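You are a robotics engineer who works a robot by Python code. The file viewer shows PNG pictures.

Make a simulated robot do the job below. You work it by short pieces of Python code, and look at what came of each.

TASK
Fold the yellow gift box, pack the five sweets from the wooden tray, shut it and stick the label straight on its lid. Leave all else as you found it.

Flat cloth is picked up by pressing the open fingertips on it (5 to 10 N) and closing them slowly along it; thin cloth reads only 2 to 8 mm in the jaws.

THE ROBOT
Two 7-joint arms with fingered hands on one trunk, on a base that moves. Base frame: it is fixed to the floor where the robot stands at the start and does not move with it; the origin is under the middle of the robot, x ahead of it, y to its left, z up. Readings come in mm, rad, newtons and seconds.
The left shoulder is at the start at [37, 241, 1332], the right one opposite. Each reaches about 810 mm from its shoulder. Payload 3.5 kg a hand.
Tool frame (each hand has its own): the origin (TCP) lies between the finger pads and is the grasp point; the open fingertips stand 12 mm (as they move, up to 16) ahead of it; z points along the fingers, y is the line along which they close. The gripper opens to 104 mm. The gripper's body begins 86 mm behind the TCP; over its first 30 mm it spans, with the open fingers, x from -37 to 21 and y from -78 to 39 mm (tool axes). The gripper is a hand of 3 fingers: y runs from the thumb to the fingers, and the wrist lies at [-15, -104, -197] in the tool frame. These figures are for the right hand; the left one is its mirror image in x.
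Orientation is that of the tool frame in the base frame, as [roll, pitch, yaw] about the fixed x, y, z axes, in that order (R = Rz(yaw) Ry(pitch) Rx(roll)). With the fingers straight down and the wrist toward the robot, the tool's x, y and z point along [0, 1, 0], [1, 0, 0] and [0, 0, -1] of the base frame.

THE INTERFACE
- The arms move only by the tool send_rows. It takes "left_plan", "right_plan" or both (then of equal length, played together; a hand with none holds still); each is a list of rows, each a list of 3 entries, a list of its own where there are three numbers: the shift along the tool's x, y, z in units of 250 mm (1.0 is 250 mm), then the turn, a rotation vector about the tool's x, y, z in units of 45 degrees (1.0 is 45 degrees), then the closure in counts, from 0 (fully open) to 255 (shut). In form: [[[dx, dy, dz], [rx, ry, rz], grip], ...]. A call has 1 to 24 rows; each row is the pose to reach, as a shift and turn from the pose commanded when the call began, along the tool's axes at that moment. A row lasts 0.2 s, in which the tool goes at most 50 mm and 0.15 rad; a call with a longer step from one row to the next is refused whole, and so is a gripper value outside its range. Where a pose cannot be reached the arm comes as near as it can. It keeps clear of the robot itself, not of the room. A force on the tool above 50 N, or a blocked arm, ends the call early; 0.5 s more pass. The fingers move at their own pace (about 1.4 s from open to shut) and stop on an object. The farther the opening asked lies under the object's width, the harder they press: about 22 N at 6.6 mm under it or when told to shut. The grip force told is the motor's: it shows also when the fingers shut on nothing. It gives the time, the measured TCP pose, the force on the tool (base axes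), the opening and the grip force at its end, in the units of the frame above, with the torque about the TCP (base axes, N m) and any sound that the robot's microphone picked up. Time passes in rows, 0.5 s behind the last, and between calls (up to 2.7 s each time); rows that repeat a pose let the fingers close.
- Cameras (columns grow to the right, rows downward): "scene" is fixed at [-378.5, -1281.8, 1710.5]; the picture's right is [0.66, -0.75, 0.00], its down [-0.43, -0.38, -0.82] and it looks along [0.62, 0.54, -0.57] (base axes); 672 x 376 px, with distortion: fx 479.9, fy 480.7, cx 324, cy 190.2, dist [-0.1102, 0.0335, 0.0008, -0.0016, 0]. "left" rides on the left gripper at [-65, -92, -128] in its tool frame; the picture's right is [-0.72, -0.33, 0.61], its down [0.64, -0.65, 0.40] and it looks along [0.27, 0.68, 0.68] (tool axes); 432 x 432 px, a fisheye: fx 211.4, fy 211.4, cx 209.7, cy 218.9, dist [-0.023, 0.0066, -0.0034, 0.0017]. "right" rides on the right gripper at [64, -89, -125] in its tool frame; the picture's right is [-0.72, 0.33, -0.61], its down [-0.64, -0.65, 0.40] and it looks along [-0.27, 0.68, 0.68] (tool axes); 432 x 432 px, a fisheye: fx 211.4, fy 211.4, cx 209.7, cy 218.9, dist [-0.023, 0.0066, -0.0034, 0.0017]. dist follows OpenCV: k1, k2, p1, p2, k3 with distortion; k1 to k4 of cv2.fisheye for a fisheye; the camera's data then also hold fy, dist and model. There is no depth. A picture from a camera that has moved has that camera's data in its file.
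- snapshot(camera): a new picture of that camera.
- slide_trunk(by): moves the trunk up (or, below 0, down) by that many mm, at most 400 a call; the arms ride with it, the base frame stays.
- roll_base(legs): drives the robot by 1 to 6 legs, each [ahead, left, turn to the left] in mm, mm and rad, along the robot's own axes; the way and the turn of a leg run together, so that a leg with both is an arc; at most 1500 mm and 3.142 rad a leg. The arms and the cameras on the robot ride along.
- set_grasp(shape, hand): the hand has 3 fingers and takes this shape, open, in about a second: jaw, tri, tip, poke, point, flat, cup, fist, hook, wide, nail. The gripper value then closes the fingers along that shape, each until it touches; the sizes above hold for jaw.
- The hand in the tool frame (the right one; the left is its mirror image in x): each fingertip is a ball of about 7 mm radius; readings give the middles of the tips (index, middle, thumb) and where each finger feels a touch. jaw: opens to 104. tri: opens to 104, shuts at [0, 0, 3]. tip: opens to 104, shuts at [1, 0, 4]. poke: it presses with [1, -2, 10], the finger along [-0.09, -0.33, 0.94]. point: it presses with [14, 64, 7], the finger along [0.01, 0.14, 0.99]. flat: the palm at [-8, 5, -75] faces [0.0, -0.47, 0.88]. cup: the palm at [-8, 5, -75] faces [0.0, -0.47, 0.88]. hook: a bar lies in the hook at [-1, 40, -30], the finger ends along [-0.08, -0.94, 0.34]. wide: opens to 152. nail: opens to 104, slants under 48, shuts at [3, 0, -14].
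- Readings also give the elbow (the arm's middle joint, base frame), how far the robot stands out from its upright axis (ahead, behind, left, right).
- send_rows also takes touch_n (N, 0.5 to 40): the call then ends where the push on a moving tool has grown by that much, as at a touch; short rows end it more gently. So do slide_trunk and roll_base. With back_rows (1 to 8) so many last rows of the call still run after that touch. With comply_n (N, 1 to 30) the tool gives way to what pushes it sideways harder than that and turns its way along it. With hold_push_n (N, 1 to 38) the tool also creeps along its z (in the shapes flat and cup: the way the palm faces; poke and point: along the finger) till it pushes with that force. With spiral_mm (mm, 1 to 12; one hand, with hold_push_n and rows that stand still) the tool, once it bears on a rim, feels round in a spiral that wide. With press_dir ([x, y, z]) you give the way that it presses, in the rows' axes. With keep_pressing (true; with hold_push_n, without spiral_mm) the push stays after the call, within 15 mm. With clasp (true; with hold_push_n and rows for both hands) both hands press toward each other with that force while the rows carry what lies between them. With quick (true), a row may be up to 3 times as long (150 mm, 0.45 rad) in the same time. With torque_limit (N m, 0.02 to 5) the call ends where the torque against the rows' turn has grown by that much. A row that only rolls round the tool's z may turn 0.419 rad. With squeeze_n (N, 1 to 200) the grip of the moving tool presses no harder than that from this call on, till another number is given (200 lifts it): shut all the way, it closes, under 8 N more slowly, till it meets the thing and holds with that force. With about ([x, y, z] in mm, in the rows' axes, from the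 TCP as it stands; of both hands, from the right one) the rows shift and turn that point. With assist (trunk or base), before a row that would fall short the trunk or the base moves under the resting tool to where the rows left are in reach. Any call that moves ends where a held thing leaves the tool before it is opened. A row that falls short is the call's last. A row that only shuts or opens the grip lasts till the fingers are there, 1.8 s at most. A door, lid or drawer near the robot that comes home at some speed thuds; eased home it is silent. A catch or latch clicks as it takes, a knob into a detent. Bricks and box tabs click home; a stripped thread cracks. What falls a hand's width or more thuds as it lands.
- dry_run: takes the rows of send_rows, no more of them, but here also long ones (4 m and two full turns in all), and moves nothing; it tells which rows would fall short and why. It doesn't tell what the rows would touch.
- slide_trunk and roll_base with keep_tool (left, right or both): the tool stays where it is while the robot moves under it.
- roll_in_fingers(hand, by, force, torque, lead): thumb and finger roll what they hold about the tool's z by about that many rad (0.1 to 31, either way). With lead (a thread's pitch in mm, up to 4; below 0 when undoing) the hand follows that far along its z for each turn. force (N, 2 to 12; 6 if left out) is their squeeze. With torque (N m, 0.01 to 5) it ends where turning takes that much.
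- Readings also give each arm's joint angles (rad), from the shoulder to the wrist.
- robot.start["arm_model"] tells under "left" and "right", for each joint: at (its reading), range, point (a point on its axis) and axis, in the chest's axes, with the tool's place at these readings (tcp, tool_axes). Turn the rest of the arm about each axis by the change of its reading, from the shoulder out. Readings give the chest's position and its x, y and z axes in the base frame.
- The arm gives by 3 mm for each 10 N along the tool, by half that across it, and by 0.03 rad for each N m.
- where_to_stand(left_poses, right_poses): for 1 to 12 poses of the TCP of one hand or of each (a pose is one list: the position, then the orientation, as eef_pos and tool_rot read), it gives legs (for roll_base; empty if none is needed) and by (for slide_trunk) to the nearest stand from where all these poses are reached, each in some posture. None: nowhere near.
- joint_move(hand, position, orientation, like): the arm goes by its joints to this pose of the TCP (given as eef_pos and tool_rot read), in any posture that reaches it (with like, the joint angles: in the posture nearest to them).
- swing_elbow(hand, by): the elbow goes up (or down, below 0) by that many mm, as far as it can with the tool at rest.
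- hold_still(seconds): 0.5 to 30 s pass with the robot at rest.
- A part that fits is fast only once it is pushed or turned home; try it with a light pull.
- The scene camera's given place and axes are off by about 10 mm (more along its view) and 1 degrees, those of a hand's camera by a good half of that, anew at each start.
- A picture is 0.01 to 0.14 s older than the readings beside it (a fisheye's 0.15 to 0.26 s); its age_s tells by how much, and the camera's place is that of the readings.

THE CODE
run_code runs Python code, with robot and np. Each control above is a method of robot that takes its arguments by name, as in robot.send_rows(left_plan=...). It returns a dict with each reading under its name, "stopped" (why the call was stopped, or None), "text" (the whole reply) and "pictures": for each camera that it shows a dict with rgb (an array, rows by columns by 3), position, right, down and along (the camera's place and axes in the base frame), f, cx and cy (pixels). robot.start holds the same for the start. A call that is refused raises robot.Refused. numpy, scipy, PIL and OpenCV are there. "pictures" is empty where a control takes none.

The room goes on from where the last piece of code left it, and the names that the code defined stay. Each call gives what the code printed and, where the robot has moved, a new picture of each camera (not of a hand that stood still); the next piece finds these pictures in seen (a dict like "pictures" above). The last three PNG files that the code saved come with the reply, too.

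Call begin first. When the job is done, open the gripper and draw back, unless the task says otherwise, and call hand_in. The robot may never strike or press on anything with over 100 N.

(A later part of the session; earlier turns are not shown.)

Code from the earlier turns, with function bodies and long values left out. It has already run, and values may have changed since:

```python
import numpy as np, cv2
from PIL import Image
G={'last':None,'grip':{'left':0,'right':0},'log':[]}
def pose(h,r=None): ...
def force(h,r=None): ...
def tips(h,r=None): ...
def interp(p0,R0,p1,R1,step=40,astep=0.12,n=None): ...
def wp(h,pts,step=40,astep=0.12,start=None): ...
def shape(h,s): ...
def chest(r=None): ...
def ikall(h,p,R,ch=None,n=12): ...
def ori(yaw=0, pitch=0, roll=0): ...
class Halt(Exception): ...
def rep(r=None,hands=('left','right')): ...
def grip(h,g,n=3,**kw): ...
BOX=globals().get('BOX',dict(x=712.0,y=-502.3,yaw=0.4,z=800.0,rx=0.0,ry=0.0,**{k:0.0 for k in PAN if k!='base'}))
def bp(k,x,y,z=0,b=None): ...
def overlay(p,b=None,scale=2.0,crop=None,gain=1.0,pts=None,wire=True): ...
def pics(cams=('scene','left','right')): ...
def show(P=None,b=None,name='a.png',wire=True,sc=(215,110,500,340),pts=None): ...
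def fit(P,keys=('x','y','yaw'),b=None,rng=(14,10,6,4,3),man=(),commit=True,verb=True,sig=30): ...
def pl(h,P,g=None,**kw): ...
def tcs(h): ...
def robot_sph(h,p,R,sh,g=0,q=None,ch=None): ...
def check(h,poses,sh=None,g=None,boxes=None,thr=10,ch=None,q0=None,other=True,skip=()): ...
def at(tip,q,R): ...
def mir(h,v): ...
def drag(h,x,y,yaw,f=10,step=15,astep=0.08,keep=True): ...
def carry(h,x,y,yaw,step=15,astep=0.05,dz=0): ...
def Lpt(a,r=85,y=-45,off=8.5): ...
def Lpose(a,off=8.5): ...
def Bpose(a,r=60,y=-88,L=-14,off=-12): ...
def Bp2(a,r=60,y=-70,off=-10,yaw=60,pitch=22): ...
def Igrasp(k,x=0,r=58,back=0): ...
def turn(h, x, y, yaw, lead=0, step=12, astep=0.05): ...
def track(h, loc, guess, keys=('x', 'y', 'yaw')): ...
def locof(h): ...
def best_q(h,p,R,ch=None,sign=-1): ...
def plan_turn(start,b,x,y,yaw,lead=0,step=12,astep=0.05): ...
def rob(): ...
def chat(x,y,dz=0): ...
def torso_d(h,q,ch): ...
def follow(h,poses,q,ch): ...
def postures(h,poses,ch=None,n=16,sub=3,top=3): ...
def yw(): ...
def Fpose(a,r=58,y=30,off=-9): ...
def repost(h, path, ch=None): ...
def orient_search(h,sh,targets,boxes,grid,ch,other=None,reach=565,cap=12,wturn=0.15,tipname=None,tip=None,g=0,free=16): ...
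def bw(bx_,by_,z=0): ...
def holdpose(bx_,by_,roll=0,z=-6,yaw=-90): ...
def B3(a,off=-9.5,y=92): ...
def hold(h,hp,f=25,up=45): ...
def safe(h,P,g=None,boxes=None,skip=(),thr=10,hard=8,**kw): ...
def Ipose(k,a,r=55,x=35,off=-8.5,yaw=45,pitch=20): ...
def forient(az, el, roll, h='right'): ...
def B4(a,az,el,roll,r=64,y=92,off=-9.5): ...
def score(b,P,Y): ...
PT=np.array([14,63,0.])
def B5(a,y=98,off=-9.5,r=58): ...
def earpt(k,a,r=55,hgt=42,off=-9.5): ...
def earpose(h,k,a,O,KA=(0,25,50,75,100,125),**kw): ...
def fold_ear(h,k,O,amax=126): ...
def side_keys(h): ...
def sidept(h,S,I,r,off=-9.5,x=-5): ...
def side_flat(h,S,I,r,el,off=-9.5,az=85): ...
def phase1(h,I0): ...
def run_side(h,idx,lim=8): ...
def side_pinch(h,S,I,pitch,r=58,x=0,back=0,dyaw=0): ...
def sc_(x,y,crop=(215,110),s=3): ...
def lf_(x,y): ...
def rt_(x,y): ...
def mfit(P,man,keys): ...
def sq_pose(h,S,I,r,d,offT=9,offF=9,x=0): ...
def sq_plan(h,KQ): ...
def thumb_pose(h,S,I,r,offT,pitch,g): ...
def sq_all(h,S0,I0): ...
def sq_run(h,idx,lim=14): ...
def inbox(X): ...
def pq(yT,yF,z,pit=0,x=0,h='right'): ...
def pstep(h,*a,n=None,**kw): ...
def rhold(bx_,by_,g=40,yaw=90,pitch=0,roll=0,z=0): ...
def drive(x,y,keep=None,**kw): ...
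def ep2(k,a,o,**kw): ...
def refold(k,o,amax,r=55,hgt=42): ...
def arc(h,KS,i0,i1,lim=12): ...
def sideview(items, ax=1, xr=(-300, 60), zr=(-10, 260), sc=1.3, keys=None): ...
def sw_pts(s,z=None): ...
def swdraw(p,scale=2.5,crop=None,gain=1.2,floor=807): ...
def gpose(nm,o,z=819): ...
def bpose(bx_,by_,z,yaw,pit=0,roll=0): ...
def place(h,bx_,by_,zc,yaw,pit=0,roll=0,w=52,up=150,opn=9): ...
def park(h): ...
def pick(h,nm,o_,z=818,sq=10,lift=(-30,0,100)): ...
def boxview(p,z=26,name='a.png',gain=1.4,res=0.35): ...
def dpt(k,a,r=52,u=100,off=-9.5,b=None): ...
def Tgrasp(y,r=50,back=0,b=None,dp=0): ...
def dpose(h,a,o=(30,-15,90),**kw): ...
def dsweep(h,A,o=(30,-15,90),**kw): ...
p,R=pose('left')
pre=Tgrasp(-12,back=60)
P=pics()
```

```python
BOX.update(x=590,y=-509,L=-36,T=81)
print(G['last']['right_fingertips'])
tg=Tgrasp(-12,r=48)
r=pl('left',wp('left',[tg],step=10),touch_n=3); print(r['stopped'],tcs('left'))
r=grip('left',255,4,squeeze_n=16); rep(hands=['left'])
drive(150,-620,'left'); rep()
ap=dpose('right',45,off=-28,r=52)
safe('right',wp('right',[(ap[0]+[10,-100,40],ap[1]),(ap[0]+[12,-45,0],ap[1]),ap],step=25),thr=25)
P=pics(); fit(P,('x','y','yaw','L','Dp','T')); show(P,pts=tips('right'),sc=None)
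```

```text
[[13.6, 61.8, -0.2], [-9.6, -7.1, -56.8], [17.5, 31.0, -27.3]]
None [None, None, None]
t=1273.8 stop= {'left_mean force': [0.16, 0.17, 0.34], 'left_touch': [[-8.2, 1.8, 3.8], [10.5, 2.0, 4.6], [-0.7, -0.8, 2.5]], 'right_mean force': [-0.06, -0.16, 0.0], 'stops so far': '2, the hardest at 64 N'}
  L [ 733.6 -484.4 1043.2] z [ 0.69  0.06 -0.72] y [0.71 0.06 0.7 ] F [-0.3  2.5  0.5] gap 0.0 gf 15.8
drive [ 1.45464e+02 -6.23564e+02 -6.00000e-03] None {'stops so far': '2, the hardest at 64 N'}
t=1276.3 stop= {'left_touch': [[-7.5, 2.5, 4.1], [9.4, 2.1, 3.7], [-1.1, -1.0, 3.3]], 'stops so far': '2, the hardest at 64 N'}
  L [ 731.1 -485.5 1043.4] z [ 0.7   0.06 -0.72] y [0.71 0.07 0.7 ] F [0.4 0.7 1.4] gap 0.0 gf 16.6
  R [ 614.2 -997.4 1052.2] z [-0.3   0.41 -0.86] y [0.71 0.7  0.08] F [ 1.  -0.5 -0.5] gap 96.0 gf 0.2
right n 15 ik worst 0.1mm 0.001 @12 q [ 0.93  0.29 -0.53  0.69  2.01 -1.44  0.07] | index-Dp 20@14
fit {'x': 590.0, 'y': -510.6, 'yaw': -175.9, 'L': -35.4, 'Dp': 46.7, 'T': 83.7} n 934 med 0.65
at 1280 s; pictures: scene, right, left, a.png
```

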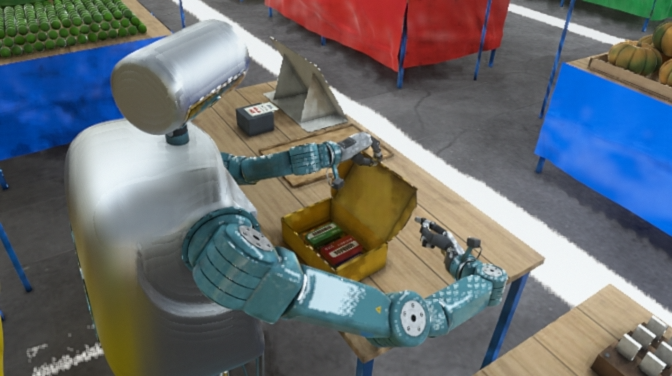

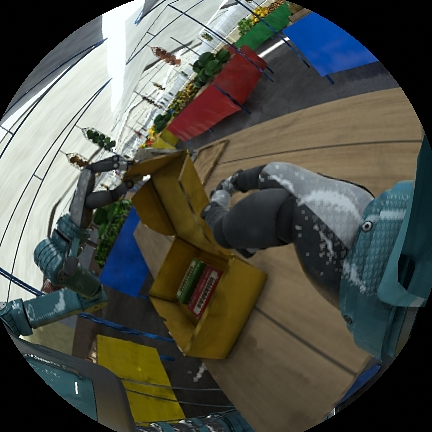

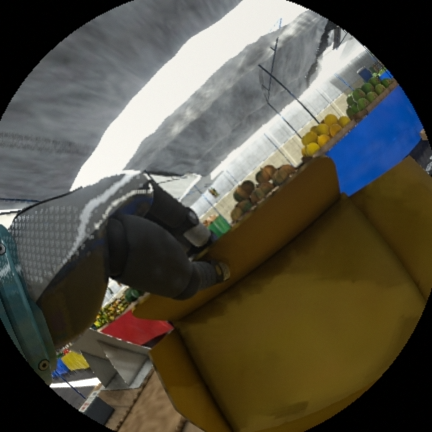

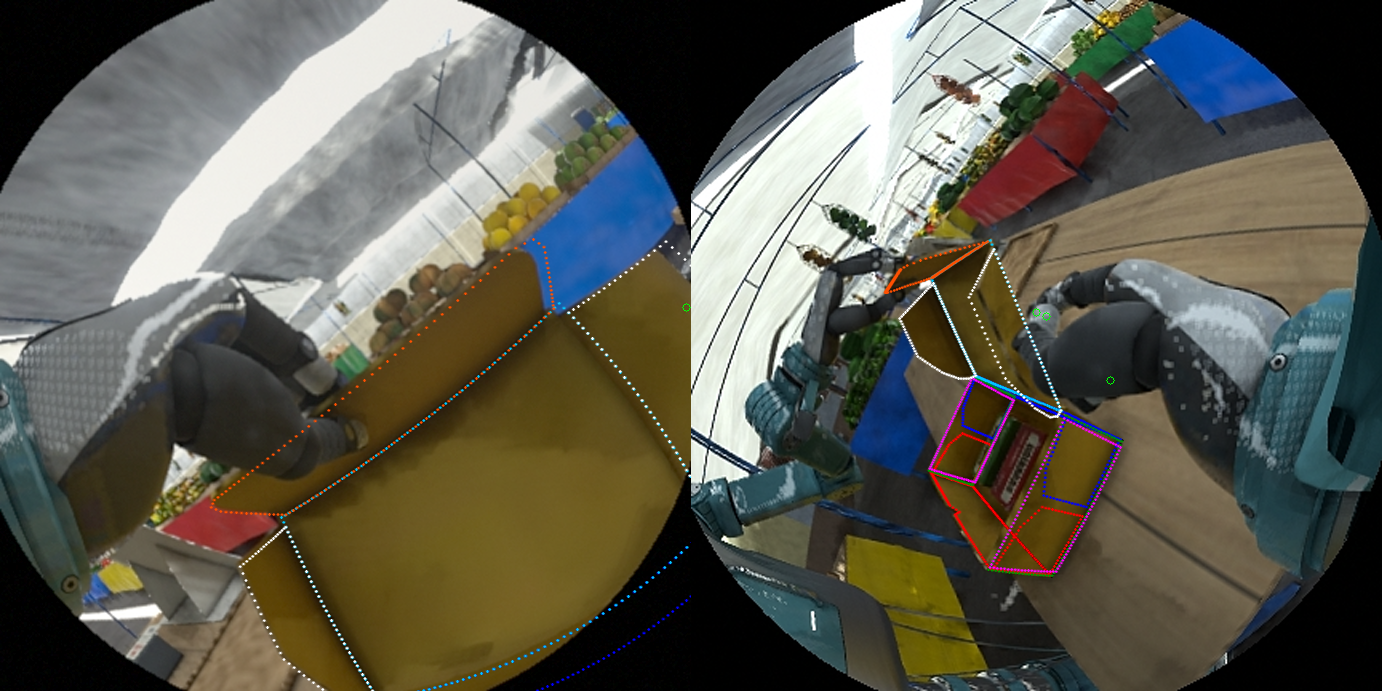

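```python
dsweep('right',[35,50,70,90,110,125,135])
P=pics(); fit(P,('x','y','yaw','L','T'),commit=True)
r=pl('right',wp('right',[dpose('right',a) for a in (139,144)],step=2),touch_n=3); print(np.round(force('right'),1),r['stopped'])
P2=pics(); show(P2,pts=tips('right'),sc=None,name='b.png',b=dict(BOX,Dp=142))
pl('right',wp('right',[dpose('right',a) for a in (130,110,95,80)],step=10)); BOX['Dp']=102
p,R=pose('right'); safe('right',wp('right',[p+[0,-60,0]],step=20))
P=pics(); show(P,pts=tips('right'),sc=None)
```

```text
right n 7 ik worst 0.1mm 0.000 @0 q [ 0.8   0.3  -0.64  1.11  1.99 -1.16  0.29] | index-Dp 1@1
50 [1.4 0.3 0.5] [array([-4.1,  5.6,  1.2]), None, None] [-0.1  0.1  0.5] 
70 [ 1.3 -2.1 -0.8] [array([1.4, 6.5, 2.7]), None, None] [0.5 0.4 0.9] 
90 [ 1.2 -2.3 -0.7] [array([2.9, 8.7, 3.2]), None, None] [-0.4 -0.   1.7] 
110 [-0.5 -1.7  0.5] [array([ 1.5,  7.8, -4.3]), None, None] [ 0.4 -0.4 -0.5] 
125 [-0.7 -0.9  0.6] [array([ 0.9,  6.8, -4. ]), None, None] [1.2 1.  0.7] 
135 [-1.3 -2.2  1.1] [array([ 1.2,  6.5, -6. ]), None, None] [1.3 0.9 0.1] 
fit {'x': 587.5, 'y': -512.2, 'yaw': -173.5, 'L': -39.6, 'T': 83.3} n 859 med 0.55
[-3.4 -2.4  0.4] stopped in row 10 (right hand): the force on the tool changed by as much as was asked; the commanded pose now lies on the row's line, as far along as the tool got
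right n 3 ik worst 0.0mm 0.000 @0 q [ 0.9   0.44 -0.66  0.89  2.17 -1.4   0.15] |
at 1293 s; pictures: scene, right, b.png, a.png
```

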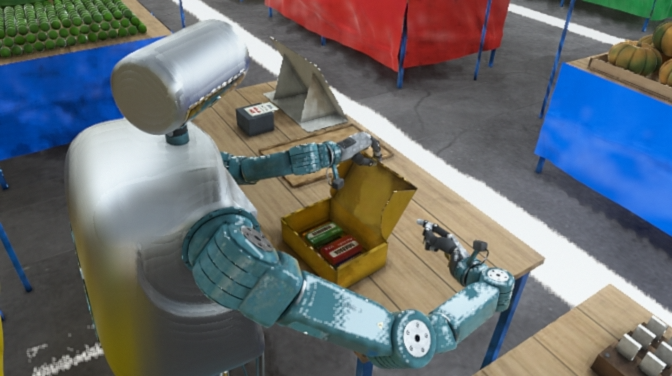

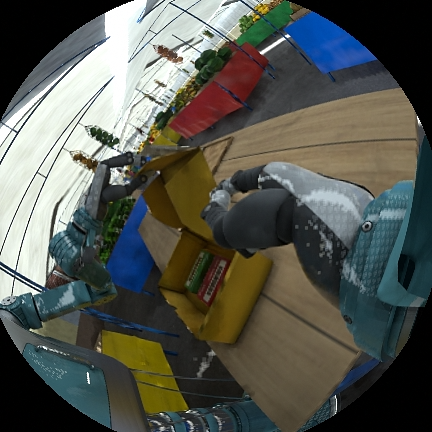

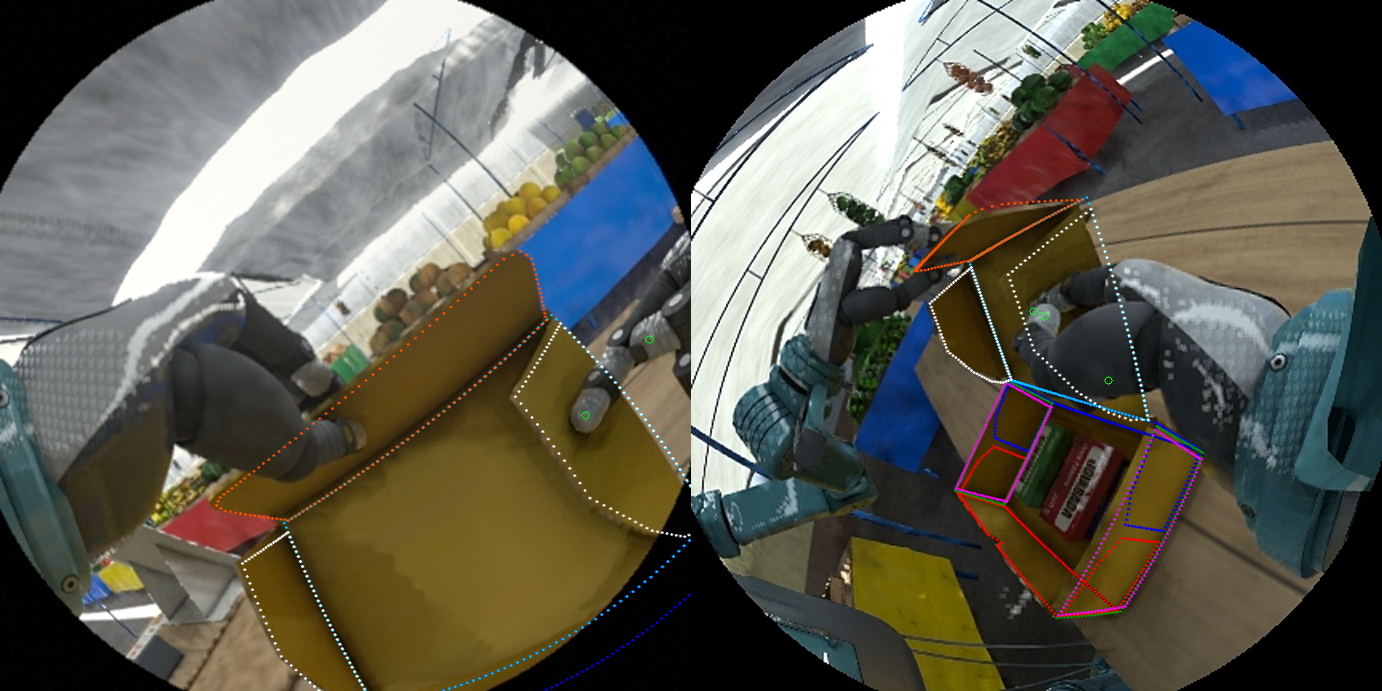

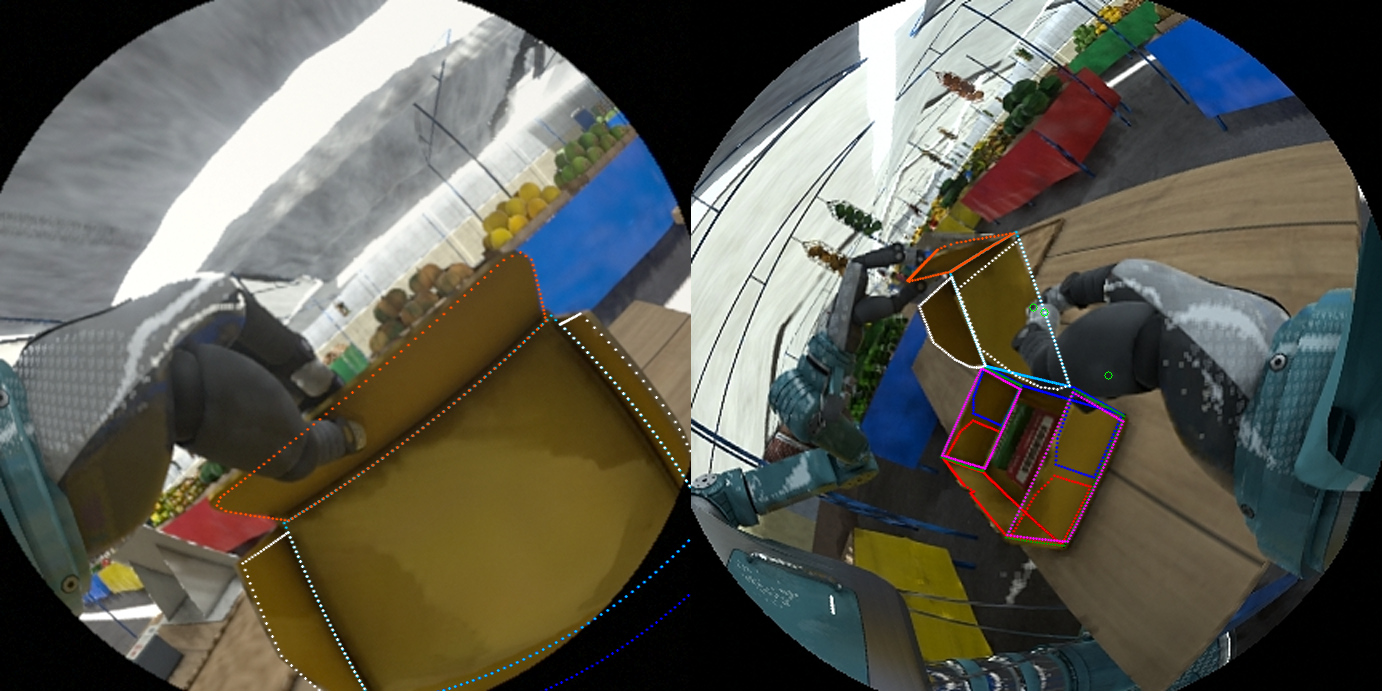

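```python
BOX.update(Dp=101,Dm=103)
fit(P,('x','y','yaw','L','T'))
def Lb(phi,**kw): return dict(BOX,L=180-BOX['B']-phi,**kw)
def lpt(phi,u=118,y=45,off=-9.5): return bp('L',-162-u,y,off,Lb(phi))
phi0=180-BOX['B']-BOX['L']; print(phi0,BOX['B'])
PH=[phi0,105,85,65,45,27,15,0]
gr=[(y,p_,r_) for y in range(15,106,15) for p_ in range(-30,46,15) for r_ in range(0,91,15)]
ch=chest()
PL=orient_search('right','point',[lpt(phi0,off=-28)]+[lpt(a) for a in PH],[Lb(a) for a in [phi0]+PH],gr,ch,wturn=0.2)
postures('right',PL,ch,sub=1)
```

```text
fit {'x': 586.1, 'y': -517.8, 'yaw': -174.2, 'L': -36.8, 'T': 84.5} n 940 med 0.85
127.6736726303742 89.09442069787242
point [((15, 30, 0), -8), ((15, 15, 0), 1), ((15, 0, 0), -9), ((45, -30, 15), -5), ((45, -30, 15), 6), ((45, -30, 15), 20), ((45, -30, 15), 22), ((45, -30, 15), 22), ((45, -30, 15), 21)]
  right mar 0.48 torso 153 [ 1.48  0.17 -1.96  1.59  0.04 -1.13  1.86] -> [ 1.49  0.3  -1.67  1.66  1.48 -1.21  0.71]
  right mar 0.20 torso 103 [ 0.83  0.15 -1.14  1.59 -0.25 -1.06  1.08] -> [ 1.16  0.26 -1.25  1.66  1.2  -1.55  0.63]
  right mar 0.11 torso 65 [ 0.64  0.04 -0.9   1.59 -0.33 -0.99  0.82] -> [ 1.11  0.25 -1.19  1.66  1.16 -1.59  0.61]
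at 1293 s; pictures: none, as the robot has not moved
```

```python
drive(75,-600,'left')
grip('left',170,3); p,R=pose('left')
safe('left',wp('left',[p-R[:,2]*60,(np.array([620,-380,1100.]),ori(-20,30)),(np.array([500,-280,1010.]),ori(-60,15))],step=30),thr=20)
shape('left','point')
P=pics(); fit(P,('x','y','yaw','L','T','Dp','Dm')); show(P)
for xy in ((200,-600),(240,-600)):
    ch=chat(*xy); phi0=180-BOX['B']-BOX['L']; PH[0]=phi0
    PL=orient_search('right','point',[lpt(phi0,off=-28)]+[lpt(a) for a in PH],[Lb(a) for a in [phi0]+PH],gr,ch,wturn=0.2)
    postures('right',PL,ch,sub=1,top=2)
```

```text
drive [  79.294 -595.727    0.   ] None {'stops so far': '2, the hardest at 64 N'}
left n 14 ik worst 0.1mm 0.000 @10 q [ 0.37  1.46 -0.38  1.93  2.12 -0.84 -0.94] | thumb-T 11@0
fit {'x': 590.5, 'y': -509.5, 'yaw': -175.0, 'L': -34.9, 'T': 83.3, 'Dp': 109.0, 'Dm': 107.5} n 1441 med 0.73
point [((60, 30, 30), -5), ((75, 30, 15), -10), ((90, 30, 15), -2), ((105, 30, 0), 5), ((105, 15, 0), 11), ((105, 15, 0), 14), ((105, 15, 0), 14), ((105, 15, 0), 13), ((105, 15, 0), 11)]
  right mar 0.51 torso 144 [ 1.    0.18 -0.77  0.79  1.95 -1.1  -1.05] -> [ 0.82  0.47 -1.01  1.61  1.61 -1.15 -1.08]
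  right mar 0.50 torso 141 [ 0.98  0.17 -0.72  0.79  1.9  -1.12 -1.04] -> [ 0.8   0.46 -0.98  1.61  1.59 -1.18 -1.08]
point [((60, 45, 30), 4), ((75, 30, 30), -7), ((90, 30, 15), -1), ((105, 15, 15), 10), ((105, 15, 15), 16), ((105, 15, 15), 18), ((105, 15, 15), 17), ((105, 15, 15), 14), ((105, 15, 15), 10)]
  right mar 0.51 torso 136 [ 0.84  0.25 -0.83  0.91  2.29 -1.02 -1.39] -> [ 0.92  0.45 -1.16  1.53  1.81 -1.23 -1.01]
  right mar 0.42 torso 115 [ 0.77  0.16 -0.56  0.91  2.   -1.13 -1.31] -> [ 0.83  0.41 -1.02  1.53  1.7  -1.32 -0.99]
at 1302 s; pictures: scene, right, left, a.png, as.png
```

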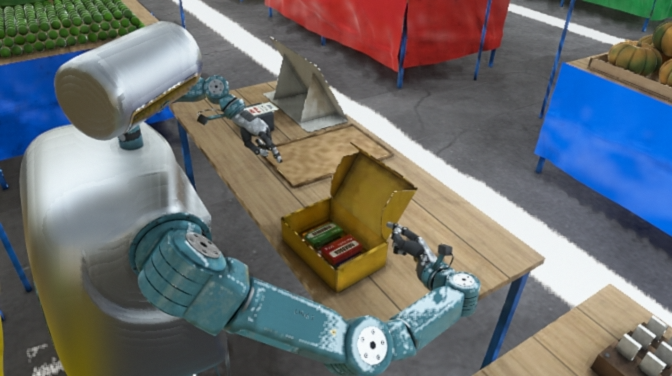

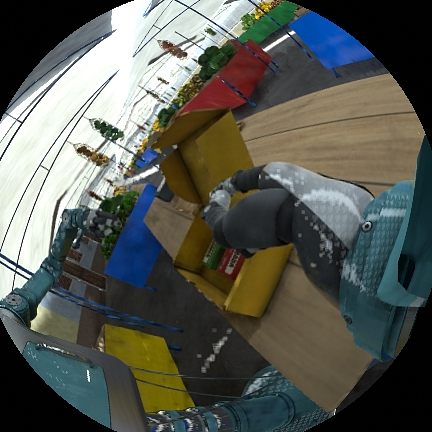

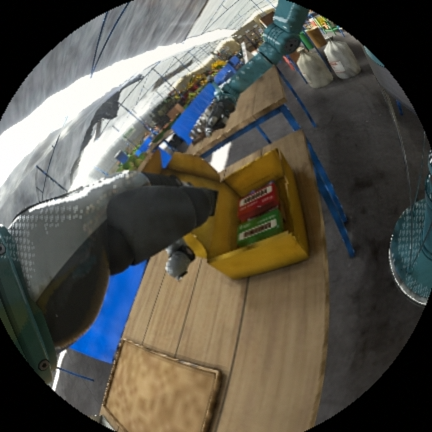

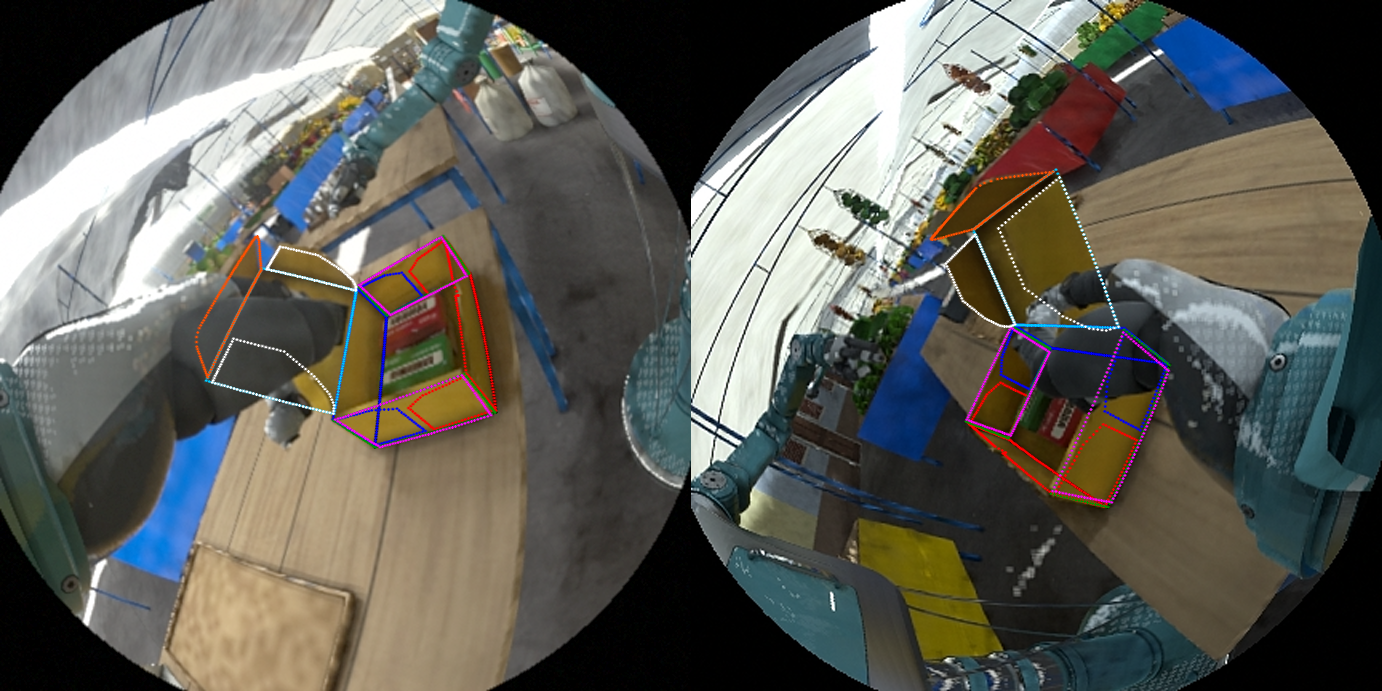

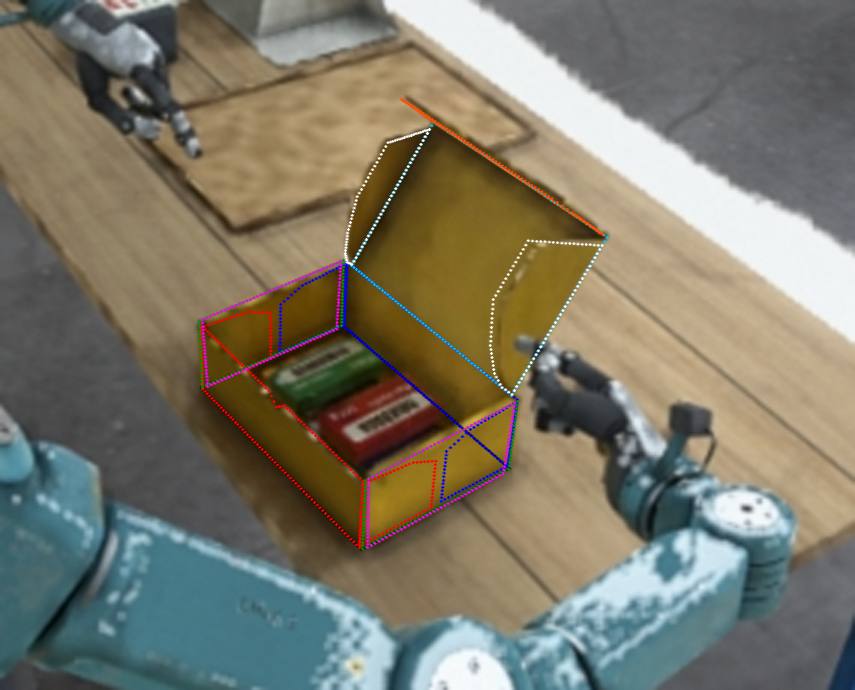

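```python
print(G['last']['left_fingertips'])
BOX.update(Dp=101,Dm=104)
YS=[90,90,90,90,85,75,70,65,60]
for xy in ((200,-600),(240,-600)):
    ch=chat(*xy)
    PL=orient_search('right','point',[lpt(phi0,off=-28,y=90)]+[lpt(a,y=y) for a,y in zip(PH,YS[1:])],[Lb(a) for a in [phi0]+PH],gr,ch,wturn=0.2)
    postures('right',PL,ch,sub=1,top=2)
```

```text
[[-14.6, 64.9, -1.6], [10.3, -7.9, -53.4], [-18.1, 34.0, -27.6]]
point [((30, -15, 90), 6), ((30, -15, 90), 3), ((45, -15, 90), 6), ((45, -15, 90), 7), ((45, -30, 75), 8), ((45, -30, 60), 12), ((45, -30, 60), 12), ((45, -30, 60), 12), ((45, -30, 60), 11)]
  right mar 0.64 torso 152 [ 0.82  0.33 -0.73  1.01  2.12 -1.09  0.18] -> [ 0.79  0.6  -1.03  1.76  1.63 -1.19  0.64]
  right mar 0.57 torso 137 [ 0.77  0.26 -0.55  1.01  1.94 -1.17  0.22] -> [ 0.71  0.56 -0.92  1.76  1.57 -1.27  0.64]
point [((45, -30, 90), 8), ((45, -30, 90), 4), ((60, -30, 90), 8), ((60, -30, 90), 13), ((60, -30, 90), 14), ((60, -30, 75), 12), ((45, -30, 60), 12), ((45, -30, 60), 12), ((45, -30, 60), 11)]
  right mar 0.37 torso 155 [ 1.    0.33 -0.87  0.89  2.1  -1.38  0.39] -> [ 0.72  0.66 -1.05  1.92  1.57 -1.13  0.72]
  right mar 0.27 torso 145 [ 0.91  0.22 -0.53  0.89 -1.36  1.52 -2.7 ] -> [ 0.61  0.6  -0.89  1.92 -1.65  1.25 -2.42]
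at 1302 s; pictures: none, as the robot has not moved
```

```python
p,R=pose('right'); safe('right',wp('right',[p+[-10,-70,10]],step=25),thr=25)
p,R=pose('left'); safe('left',wp('left',[p+[0,70,0]],step=25),thr=25)
drive(235,-600)
OL=[(45,-30,90),(56,-30,90),(60,-30,90),(60,-30,88),(58,-30,75),(48,-30,62),(45,-30,60),(45,-30,60)]
def lpose(phi,off=-9.5,y=None,u=118):
    xs=PH[::-1]; o=[np.interp(phi,xs,np.array(OL,float)[::-1,i]) for i in range(3)]
    if y is None: y=np.interp(phi,xs,YS[1:][::-1])
    return at(PT,lpt(phi,u,y,off),ori(o[0]+yw()-5,o[1],o[2]))
ap=lpose(phi0,-28)
safe('right',wp('right',[(ap[0]+[10,-80,10],ap[1]),ap],step=20),thr=25)
P=pics(); fit(P,('x','y','yaw','L','T'),commit=False); show(P,pts=tips('right'),sc=None)
```

```text
right n 3 ik worst 0.0mm 0.000 @0 q [ 0.91  0.55 -0.61  0.85  2.21 -1.54  0.12] | 
left n 3 ik worst 0.0mm 0.000 @2 q [ 0.22  1.58 -0.32  1.73  2.43 -0.9  -1.29] | 
drive [ 2.32691e+02 -6.04453e+02 -1.00000e-03] None {'stops so far': '2, the hardest at 64 N'}
right n 9 ik worst 0.0mm 0.000 @3 q [ 0.99  0.27 -0.75  0.84  1.98 -1.45  0.39] | thumb-Dp 10@8, thumb-L 10@8, index-L 19@7, index-Dp 19@6, middle-Dp 23@8, middle-L 23@8
fit {'x': 590.2, 'y': -508.5, 'yaw': -174.2, 'L': -36.7, 'T': 81.8} n 1094 med 0.92
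at 1308 s; pictures: scene, right, left, a.png
```

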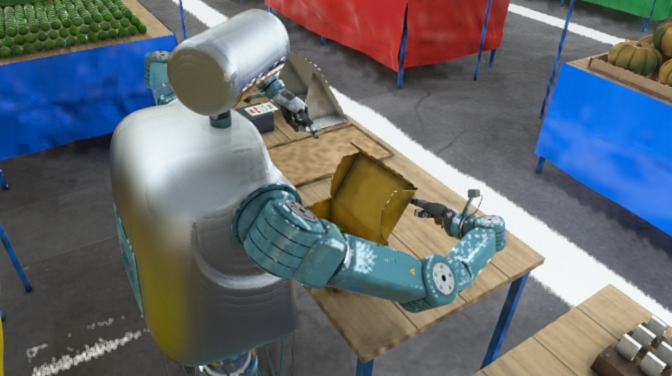

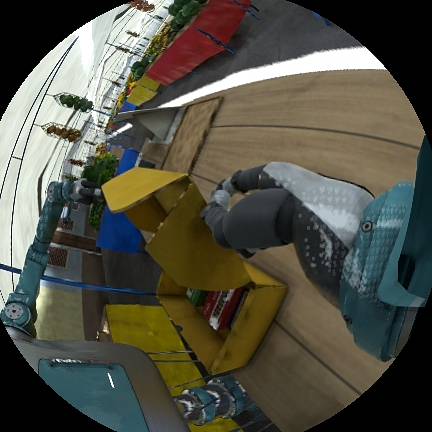

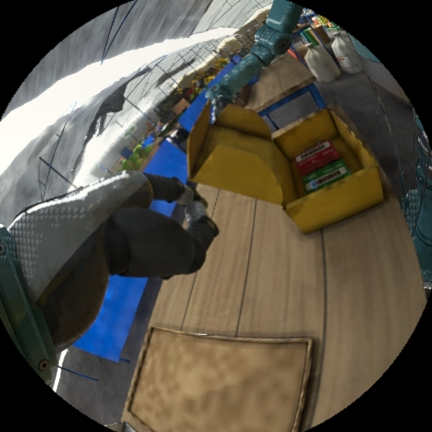

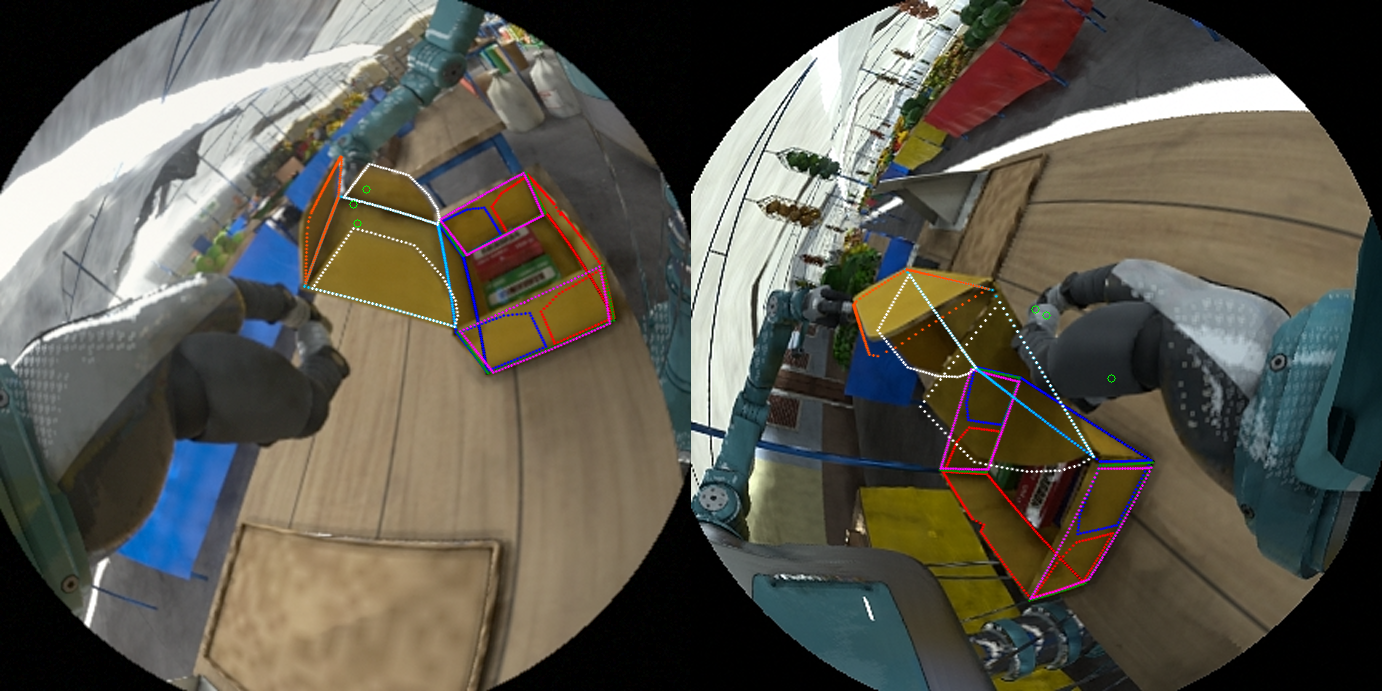

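```python
BOX.update(yaw=-174.7,y=-509)
def lsweep(A,lim=6,**kw):
    check('right',[lpose(a,**kw) for a in A],boxes=[Lb(a) for a in A],thr=8)
    for a0,a1 in zip(A[:-1],A[1:]):
        r=pl('right',wp('right',[lpose(x,**kw) for x in np.linspace(a0,a1,4)[1:]],step=10),touch_n=lim); print(a1,np.round(force('right'),1),tcs('right'),(r['stopped'] or '')[:20])
        if r['stopped']: raise Halt('touch')
        BOX.update(Lb(a1))
lsweep([phi0+8,phi0,110,95,80,65,55,45])
P=pics(); fit(P,('x','y','yaw','L','T')); show(P,pts=tips('right'),sc=None)
```

```text
right n 8 ik worst 0.0mm 0.000 @1 q [ 0.87  0.55 -0.9   1.6   1.93 -1.43  0.56] | index-L 1@1, thumb-Dp 4@1, thumb-L 4@1, index-Dp 6@0
125.76131680944735 [-0.4 -0.1 -0.1] [None, None, None] 
110 [ 2.  -0.1 -0.6] [array([-5.8, -1.8,  1.2]), None, None] 
95 [ 0.9  0.9 -0.5] [array([-4.7, -1.5, -0.7]), None, None] 
80 [ 0.6 -0.4 -0.1] [array([-5.4, -1.4, -0.1]), None, None] 
65 [ 2.6 -0.4  0.3] [array([-3.8, -0.8, -2.5]), None, None] 
55 [ 1.  -0.8  0.9] [array([-5. ,  0.1, -2.3]), None, None] 
45 [ 1.2 -0.8  1.4] [array([-3.6,  2.5, -4.4]), None, None] 
fit {'x': 588.0, 'y': -512.2, 'yaw': -174.4, 'L': 43.4, 'T': 80.3} n 1047 med 0.52
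at 1319 s; pictures: scene, right, a.png
```

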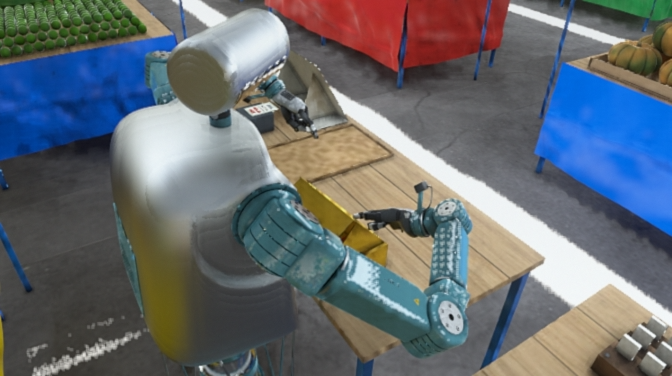

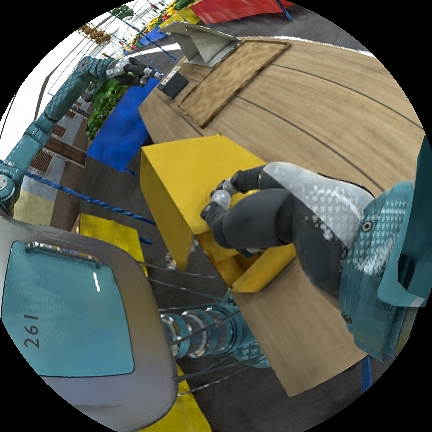

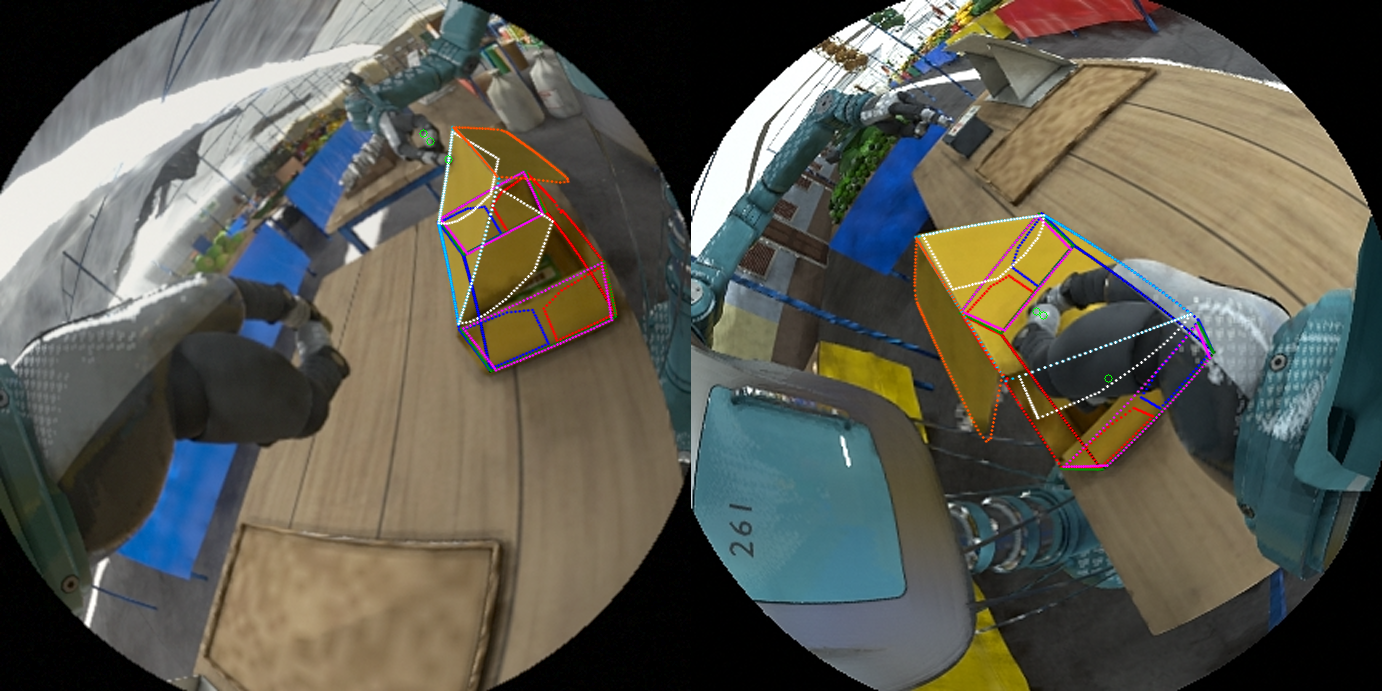

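```python
BOX.update(x=589,y=-510.5)
def tpt(phi,T,r=52,y=-15,off=-9.5): return bp('T',-321-r,y,off,Lb(phi,T=T))
for phi,T in ((47,80),(30,80),(30,95),(30,108),(27,106),(24,105),(20,104),(17,104)):
    print(phi,T,'tip',inbox(tpt(phi,T,71,0,-1.5)),'finger',inbox(tpt(phi,T)))
for xy in ((60,-480),(20,-480)):
    ch=chat(*xy); qs=ikall('right',*lpose(25),ch); print(xy,[(round(m,2),np.round(q_,2).tolist()) for m,q_ in qs[:1]], len(ikall('right',*pose('right'),ch)))
    oth=np.vstack(list(robot_sph('right',*lpose(25),'point',0,qs[0][1] if qs else None,ch).values()))
    grl=[(y,p_,r_) for y in range(-90,1,15) for p_ in range(0,61,15) for r_ in range(-45,46,15)]
    st=[(30,80,52,-26),(30,80,52,-9.5),(30,108,52,-9.5),(18,106,30,-9.5)]
    PTK=orient_search('left','point',[tpt(a,T,r_,off=o) for a,T,r_,o in st],[Lb(a,T=T) for a,T,_,_ in st],grl,ch,other=oth,wturn=0.5)
    postures('left',PTK,ch,sub=1,top=2)
```

```text
47 80 tip [ 84.6  -0.  157.9] finger [ 73.  -15.  174.9]
30 80 tip [100.2   0.  105.1] finger [ 94.2 -15.  124.8]
30 95 tip [84.8  0.  94.8] finger [ 84.  -15.  115.4]
30 108 tip [69.7  0.  89.4] finger [ 73.6 -15.  109.6]
27 106 tip [72.4  0.  81.8] finger [ 76.7 -15.  101.9]
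24 105 tip [73.6 -0.  73.8] finger [ 78.5 -15.   93.8]
20 104 tip [74.1 -0.  62.9] finger [ 80.  -15.   82.6]
17 104 tip [73.  -0.  54.7] finger [ 80. -15.  74.]
(60, -480) [(0.36, [1.15, 0.48, -0.95, 0.87, 1.88, -1.65, 0.08])] 0
point [((-75, 0, 45), 39), ((-75, 0, 45), 22), ((-75, 0, 45), 18), ((-75, 0, 45), 14)]
  left mar 0.18 torso 45 [ 0.6   0.48 -1.09  2.33  0.05 -1.32 -0.25] -> [ 0.59  0.5  -1.09  2.17  0.05 -1.15 -0.26]
  left mar 0.18 torso 42 [ 0.51  0.44 -1.    2.33  0.04 -1.33 -0.36] -> [ 0.51  0.46 -1.    2.17  0.05 -1.15 -0.36]
(20, -480) [] 0
point [((-75, 0, 45), 39), ((-75, 0, 45), 22), ((-75, 0, 45), 18), ((-75, 0, 45), 14)]
  left mar 0.30 torso 78 [ 0.68  0.47 -1.06  2.21  0.14 -1.24 -0.28] -> [ 0.67  0.48 -1.07  2.05  0.14 -1.07 -0.3 ]
  left mar 0.30 torso 75 [ 0.62  0.44 -1.    2.21  0.14 -1.25 -0.35] -> [ 0.61  0.45 -1.01  2.05  0.14 -1.08 -0.36]
at 1319 s; pictures: none, as the robot has not moved
```

```python
PH2=[47,36,27,15,0]; YS2=[70,65,55,45,40]
for xy in ((100,-540),(70,-560)):
    ch=chat(*xy); print(xy)
    PL=orient_search('right','point',[lpt(a,y=y) for a,y in zip(PH2,YS2)],[Lb(a) for a in PH2],[(y,p_,r_) for y in range(30,121,15) for p_ in range(-30,31,15) for r_ in range(-15,76,15)],ch,wturn=0.4,reach=560)
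    q=postures('right',PL,ch,sub=1,top=2)
    oth=np.vstack(list(robot_sph('right',*PL[2],'point',0,q,ch).values()))
    for o_ in ((-75,0,45),(-75,10,25),(-70,15,10),(-90,20,30),(-60,15,15),(-50,25,0)):
        ps=[at(mir('left',PT),tpt(a,T,r_,off=o),ori(o_[0]+yw(),*o_[1:])) for a,T,r_,o in st]
        print(o_,end=''); q2=postures('left',ps,ch,sub=1,top=1)
        if q2 is not None: check('left',ps,boxes=[Lb(a,T=T) for a,T,_,_ in st],ch=ch,q0=q2,other={'a':oth},thr=14)
```

```text
(100, -540)
point [((30, -30, -15), 12), ((30, -30, -15), 19), ((30, -30, -15), 21), ((30, -30, -15), 22), ((30, -30, -15), 21)]
  right mar 0.51 torso 158 [ 1.77  0.3  -1.71  1.61 -1.73  1.51 -2.49] -> [ 1.68  0.22 -1.87  1.71 -1.84  1.38 -2.26]
  right mar 0.34 torso 148 [ 2.3   0.   -2.44  1.61 -1.08  0.87 -2.6 ] -> [ 1.88  0.14 -2.11  1.71 -1.67  1.15 -2.22]
(-75, 0, 45)  none
(-75, 10, 25)  left mar 0.05 torso 67 [ 0.61  0.9  -1.06  2.47  0.36 -0.99  0.1 ] -> [ 0.6   0.87 -1.08  2.29  0.36 -0.85  0.04]
left n 4 ik worst 0.0mm 0.000 @2 q [ 0.6   0.87 -1.08  2.29  0.36 -0.85  0.04] | index-T 1@1, middle-L 3@3, middle-T 3@3, index-L 13@3, index-F 14@3
(-70, 15, 10)  left mar 0.14 torso 79 [ 0.05  0.36 -0.27  2.37 -2.4   1.31  2.59] -> [ 0.06  0.29 -0.24  2.2  -2.38  1.25  2.43]
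left n 4 ik worst 0.0mm 0.000 @0 q [ 0.06  0.29 -0.24  2.2  -2.38  1.24  2.43] | middle-T -2@3, middle-L -1@3, index-T 1@1, index-L 9@3, index-F 14@3
(-90, 20, 30)  left mar 0.22 torso 120 [ 0.27  0.89 -0.69  2.29  0.85 -0.6  -0.64] -> [ 0.34  0.86 -0.79  2.11  0.97 -0.49 -0.79]
left n 4 ik worst 0.0mm 0.000 @2 q [ 0.34  0.86 -0.79  2.11  0.97 -0.49 -0.79] | middle-T -5@3, middle-L -3@3, index-T 1@1, thumb-T 13@1, index-F 14@3
(-60, 15, 15)  none
(-50, 25, 0)  left mar 0.09 torso 63 [ 0.35  0.96 -1.01  2.42  0.06 -0.69  0.72] -> [ 0.37  0.91 -1.03  2.24  0.08 -0.56  0.69]
left n 4 ik worst 0.0mm 0.000 @2 q [ 0.38  0.91 -1.03  2.24  0.08 -0.56  0.69] | index-T 1@1, middle-T 10@3, index-L 12@3, middle-L 13@3, index-F 14@3
(70, -560)
point [((30, -30, -15), 12), ((30, -30, -15), 19), ((30, -30, -15), 21), ((30, -30, -15), 22), ((30, -30, -15), 21)]
  right mar 0.42 torso 159 [ 1.78  0.19 -1.74  1.41 -1.69  1.47 -2.58] -> [ 1.68  0.14 -1.87  1.52 -1.8   1.35 -2.36]
  right mar 0.39 torso 150 [ 2.21 -0.05 -2.41  1.41 -1.05  0.95 -2.69] -> [ 1.84  0.07 -2.08  1.52 -1.62  1.17 -2.33]
(-75, 0, 45)  none
(-75, 10, 25)  left mar 0.13 torso 66 [ 0.07  0.25 -0.22  2.38 -2.56  1.38  2.33] -> [ 0.08  0.25 -0.22  2.2  -2.54  1.25  2.23]
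left n 4 ik worst 0.0mm 0.000 @2 q [ 0.08  0.25 -0.22  2.2  -2.54  1.25  2.23] | index-T 1@1, middle-L 3@3, middle-T 3@3, index-L 13@3, index-F 14@3
(-70, 15, 10)  left mar 0.24 torso 109 [ 0.14  0.43 -0.25  2.28 -2.29  1.27  2.57] -> [ 0.15  0.36 -0.23  2.09 -2.29  1.21  2.42]
left n 4 ik worst 0.0mm 0.000 @0 q [ 0.15  0.37 -0.23  2.09 -2.28  1.21  2.42] | middle-T -2@3, middle-L -1@3, index-T 1@1, index-L 9@3, index-F 14@3
(-90, 20, 30)  left mar 0.32 torso 156 [ 0.43  0.98 -0.81  2.19  1.02 -0.49 -0.7 ] -> [ 0.51  0.92 -0.91  2.    1.18 -0.41 -0.91]
left n 4 ik worst 0.0mm 0.000 @2 q [ 0.51  0.92 -0.91  2.    1.18 -0.41 -0.91] | middle-T -5@3, middle-L -3@3, index-T 1@1, thumb-T 13@1, index-F 14@3
(-60, 15, 15)  left mar 0.10 torso 47 [-0.02  0.23 -0.23  2.42 -2.67  1.31  2.6 ] -> [-0.02  0.13 -0.17  2.24 -2.64  1.23  2.42]
left n 4 ik worst 0.0mm 0.000 @0 q [-0.01  0.14 -0.18  2.24 -2.64  1.22  2.43] | index-T 1@1, middle-T 9@3, middle-L 9@3, index-L 12@3, index-F 14@3
(-50, 25, 0)  left mar 0.17 torso 98 [ 0.4   1.   -0.96  2.34  0.21 -0.6   0.65] -> [ 0.43  0.94 -1.    2.15  0.24 -0.48  0.59]
left n 4 ik worst 0.0mm 0.000 @2 q [ 0.43  0.94 -1.    2.15  0.24 -0.48  0.59] | index-T 1@1, middle-T 10@3, index-L 12@3, middle-L 13@3, index-F 14@3
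at 1319 s; pictures: none, as the robot has not moved
```

```python
OR2=(85,5,5)
def lpose(phi,off=-9.5,y=None,u=118):
    if y is None: y=np.interp(phi,[0,27,47],[50,60,75])
    return at(PT,lpt(phi,u,y,off),ori(OR2[0]+yw()-5,OR2[1],OR2[2]))
tip0=tips('right')[0]; lt=np.array(G['last']['right_fingertips'][0]); print(inbox(tip0),inbox(lpt(47,118,75)))
R0=pose('right')[1]; R1=lpose(47)[1]
pth=[at(lt,tip0,R_) for _,R_ in interp(np.zeros(3),R0,np.zeros(3),R1,astep=0.08)]
ch=chat(45,-570); postures('right',[lpose(a) for a in (47,30,15,0)],ch,sub=1,top=2)
safe('right',pth,thr=10); rep(hands=['right']); print(inbox(tips('right')[0]))
p,R=pose('left'); safe('left',wp('left',[(np.array([640,-220,1000.]),ori(-50+yw(),25))]),thr=25)
drive(45,-570,'right'); rep()
lsweep([47,40,35,31])
OT=(-50,25,0)
def tpose(q): return at(mir('left',PT),q,ori(OT[0]+yw(),OT[1],OT[2]))
ap=tpose(tpt(31,80,52,off=-26))
safe('left',wp('left',[(ap[0]+[-10,60,15],ap[1]),ap],step=20),thr=20)
P=pics(); fit(P,('x','y','yaw','L','T')); show(P,pts=tips('left'))
```

```text
[ -9.   76.2 170.8] [-10.7  75.  171.8]
  right mar 0.62 torso 175 [ 1.26  0.3  -0.93  0.94  1.61 -1.39 -1.01] -> [ 1.06  0.35 -0.99  1.14  1.55 -1.22 -0.97]
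  right mar 0.59 torso 170 [ 1.23  0.28 -0.86  0.94  1.55 -1.42 -1.01] -> [ 1.03  0.33 -0.92  1.14  1.5  -1.25 -0.97]
right n 19 ik worst 0.0mm 0.000 @7 q [ 1.01  0.67 -1.05  2.    1.46 -1.17 -0.35] | index-L -3@18, thumb-Dp 6@18, thumb-L 6@18, middle-Dp 10@0, middle-L 10@0
t=1323.3 stop= {'right_touch': [[18.1, 64.1, 5.2], None, None], 'stops so far': '2, the hardest at 64 N'}
  R [ 611.9 -648.3  965.6] z [-0.08  0.1  -0.99] y [0.08 0.99 0.09] F [1.5 0.1 1.2] gap 96.0 gf 0.0
[ -7.1  75.3 171.5]
left n 3 ik worst 0.1mm 0.000 @0 q [ 1.14  1.74 -1.45  1.94  2.81 -0.5  -1.56] | 
drive [ 4.10180e+01 -5.64618e+02 -6.00000e-03] None {'stops so far': '2, the hardest at 64 N'}
t=1329.0 stop= {'right_touch': [[16.9, 62.4, 3.7], None, None], 'stops so far': '2, the hardest at 64 N'}
  L [ 457.5 -192.4  999.1] z [ 0.3  -0.29 -0.91] y [ 0.64 -0.64  0.42] F [ 0.5 -0.6 -0.3] gap 96.0 gf 0.0
  R [ 609.4 -649.5  964.4] z [-0.08  0.1  -0.99] y [0.08 0.99 0.09] F [0.8 1.3 0.6] gap 0.2 gf 0.1
right n 4 ik worst 0.2mm 0.000 @3 q [ 1.18  0.33 -0.95  1.08  1.59 -1.33 -0.95] | index-L 1@3
40 [ 0.2 -0.5  0.7] [array([-4.4,  0.4, -4.8]), None, None] 
35 [ 1.3 -0.  -0.3] [array([-3.1,  1.6, -4.7]), None, None] 
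31 [-0.4 -0.3  1.7] [array([-2.7,  0.5, -6.6]), None, None] 
left n 15 ik worst 0.1mm 0.001 @7 q [ 0.57  1.04 -1.07  2.28  0.24 -0.54  0.72] | index-T 18@14
fit {'x': 588.2, 'y': -510.0, 'yaw': -174.9, 'L': 58.4, 'T': 77.6} n 1130 med 0.75
at 1337 s; pictures: scene, right, left, a.png, as.png
```

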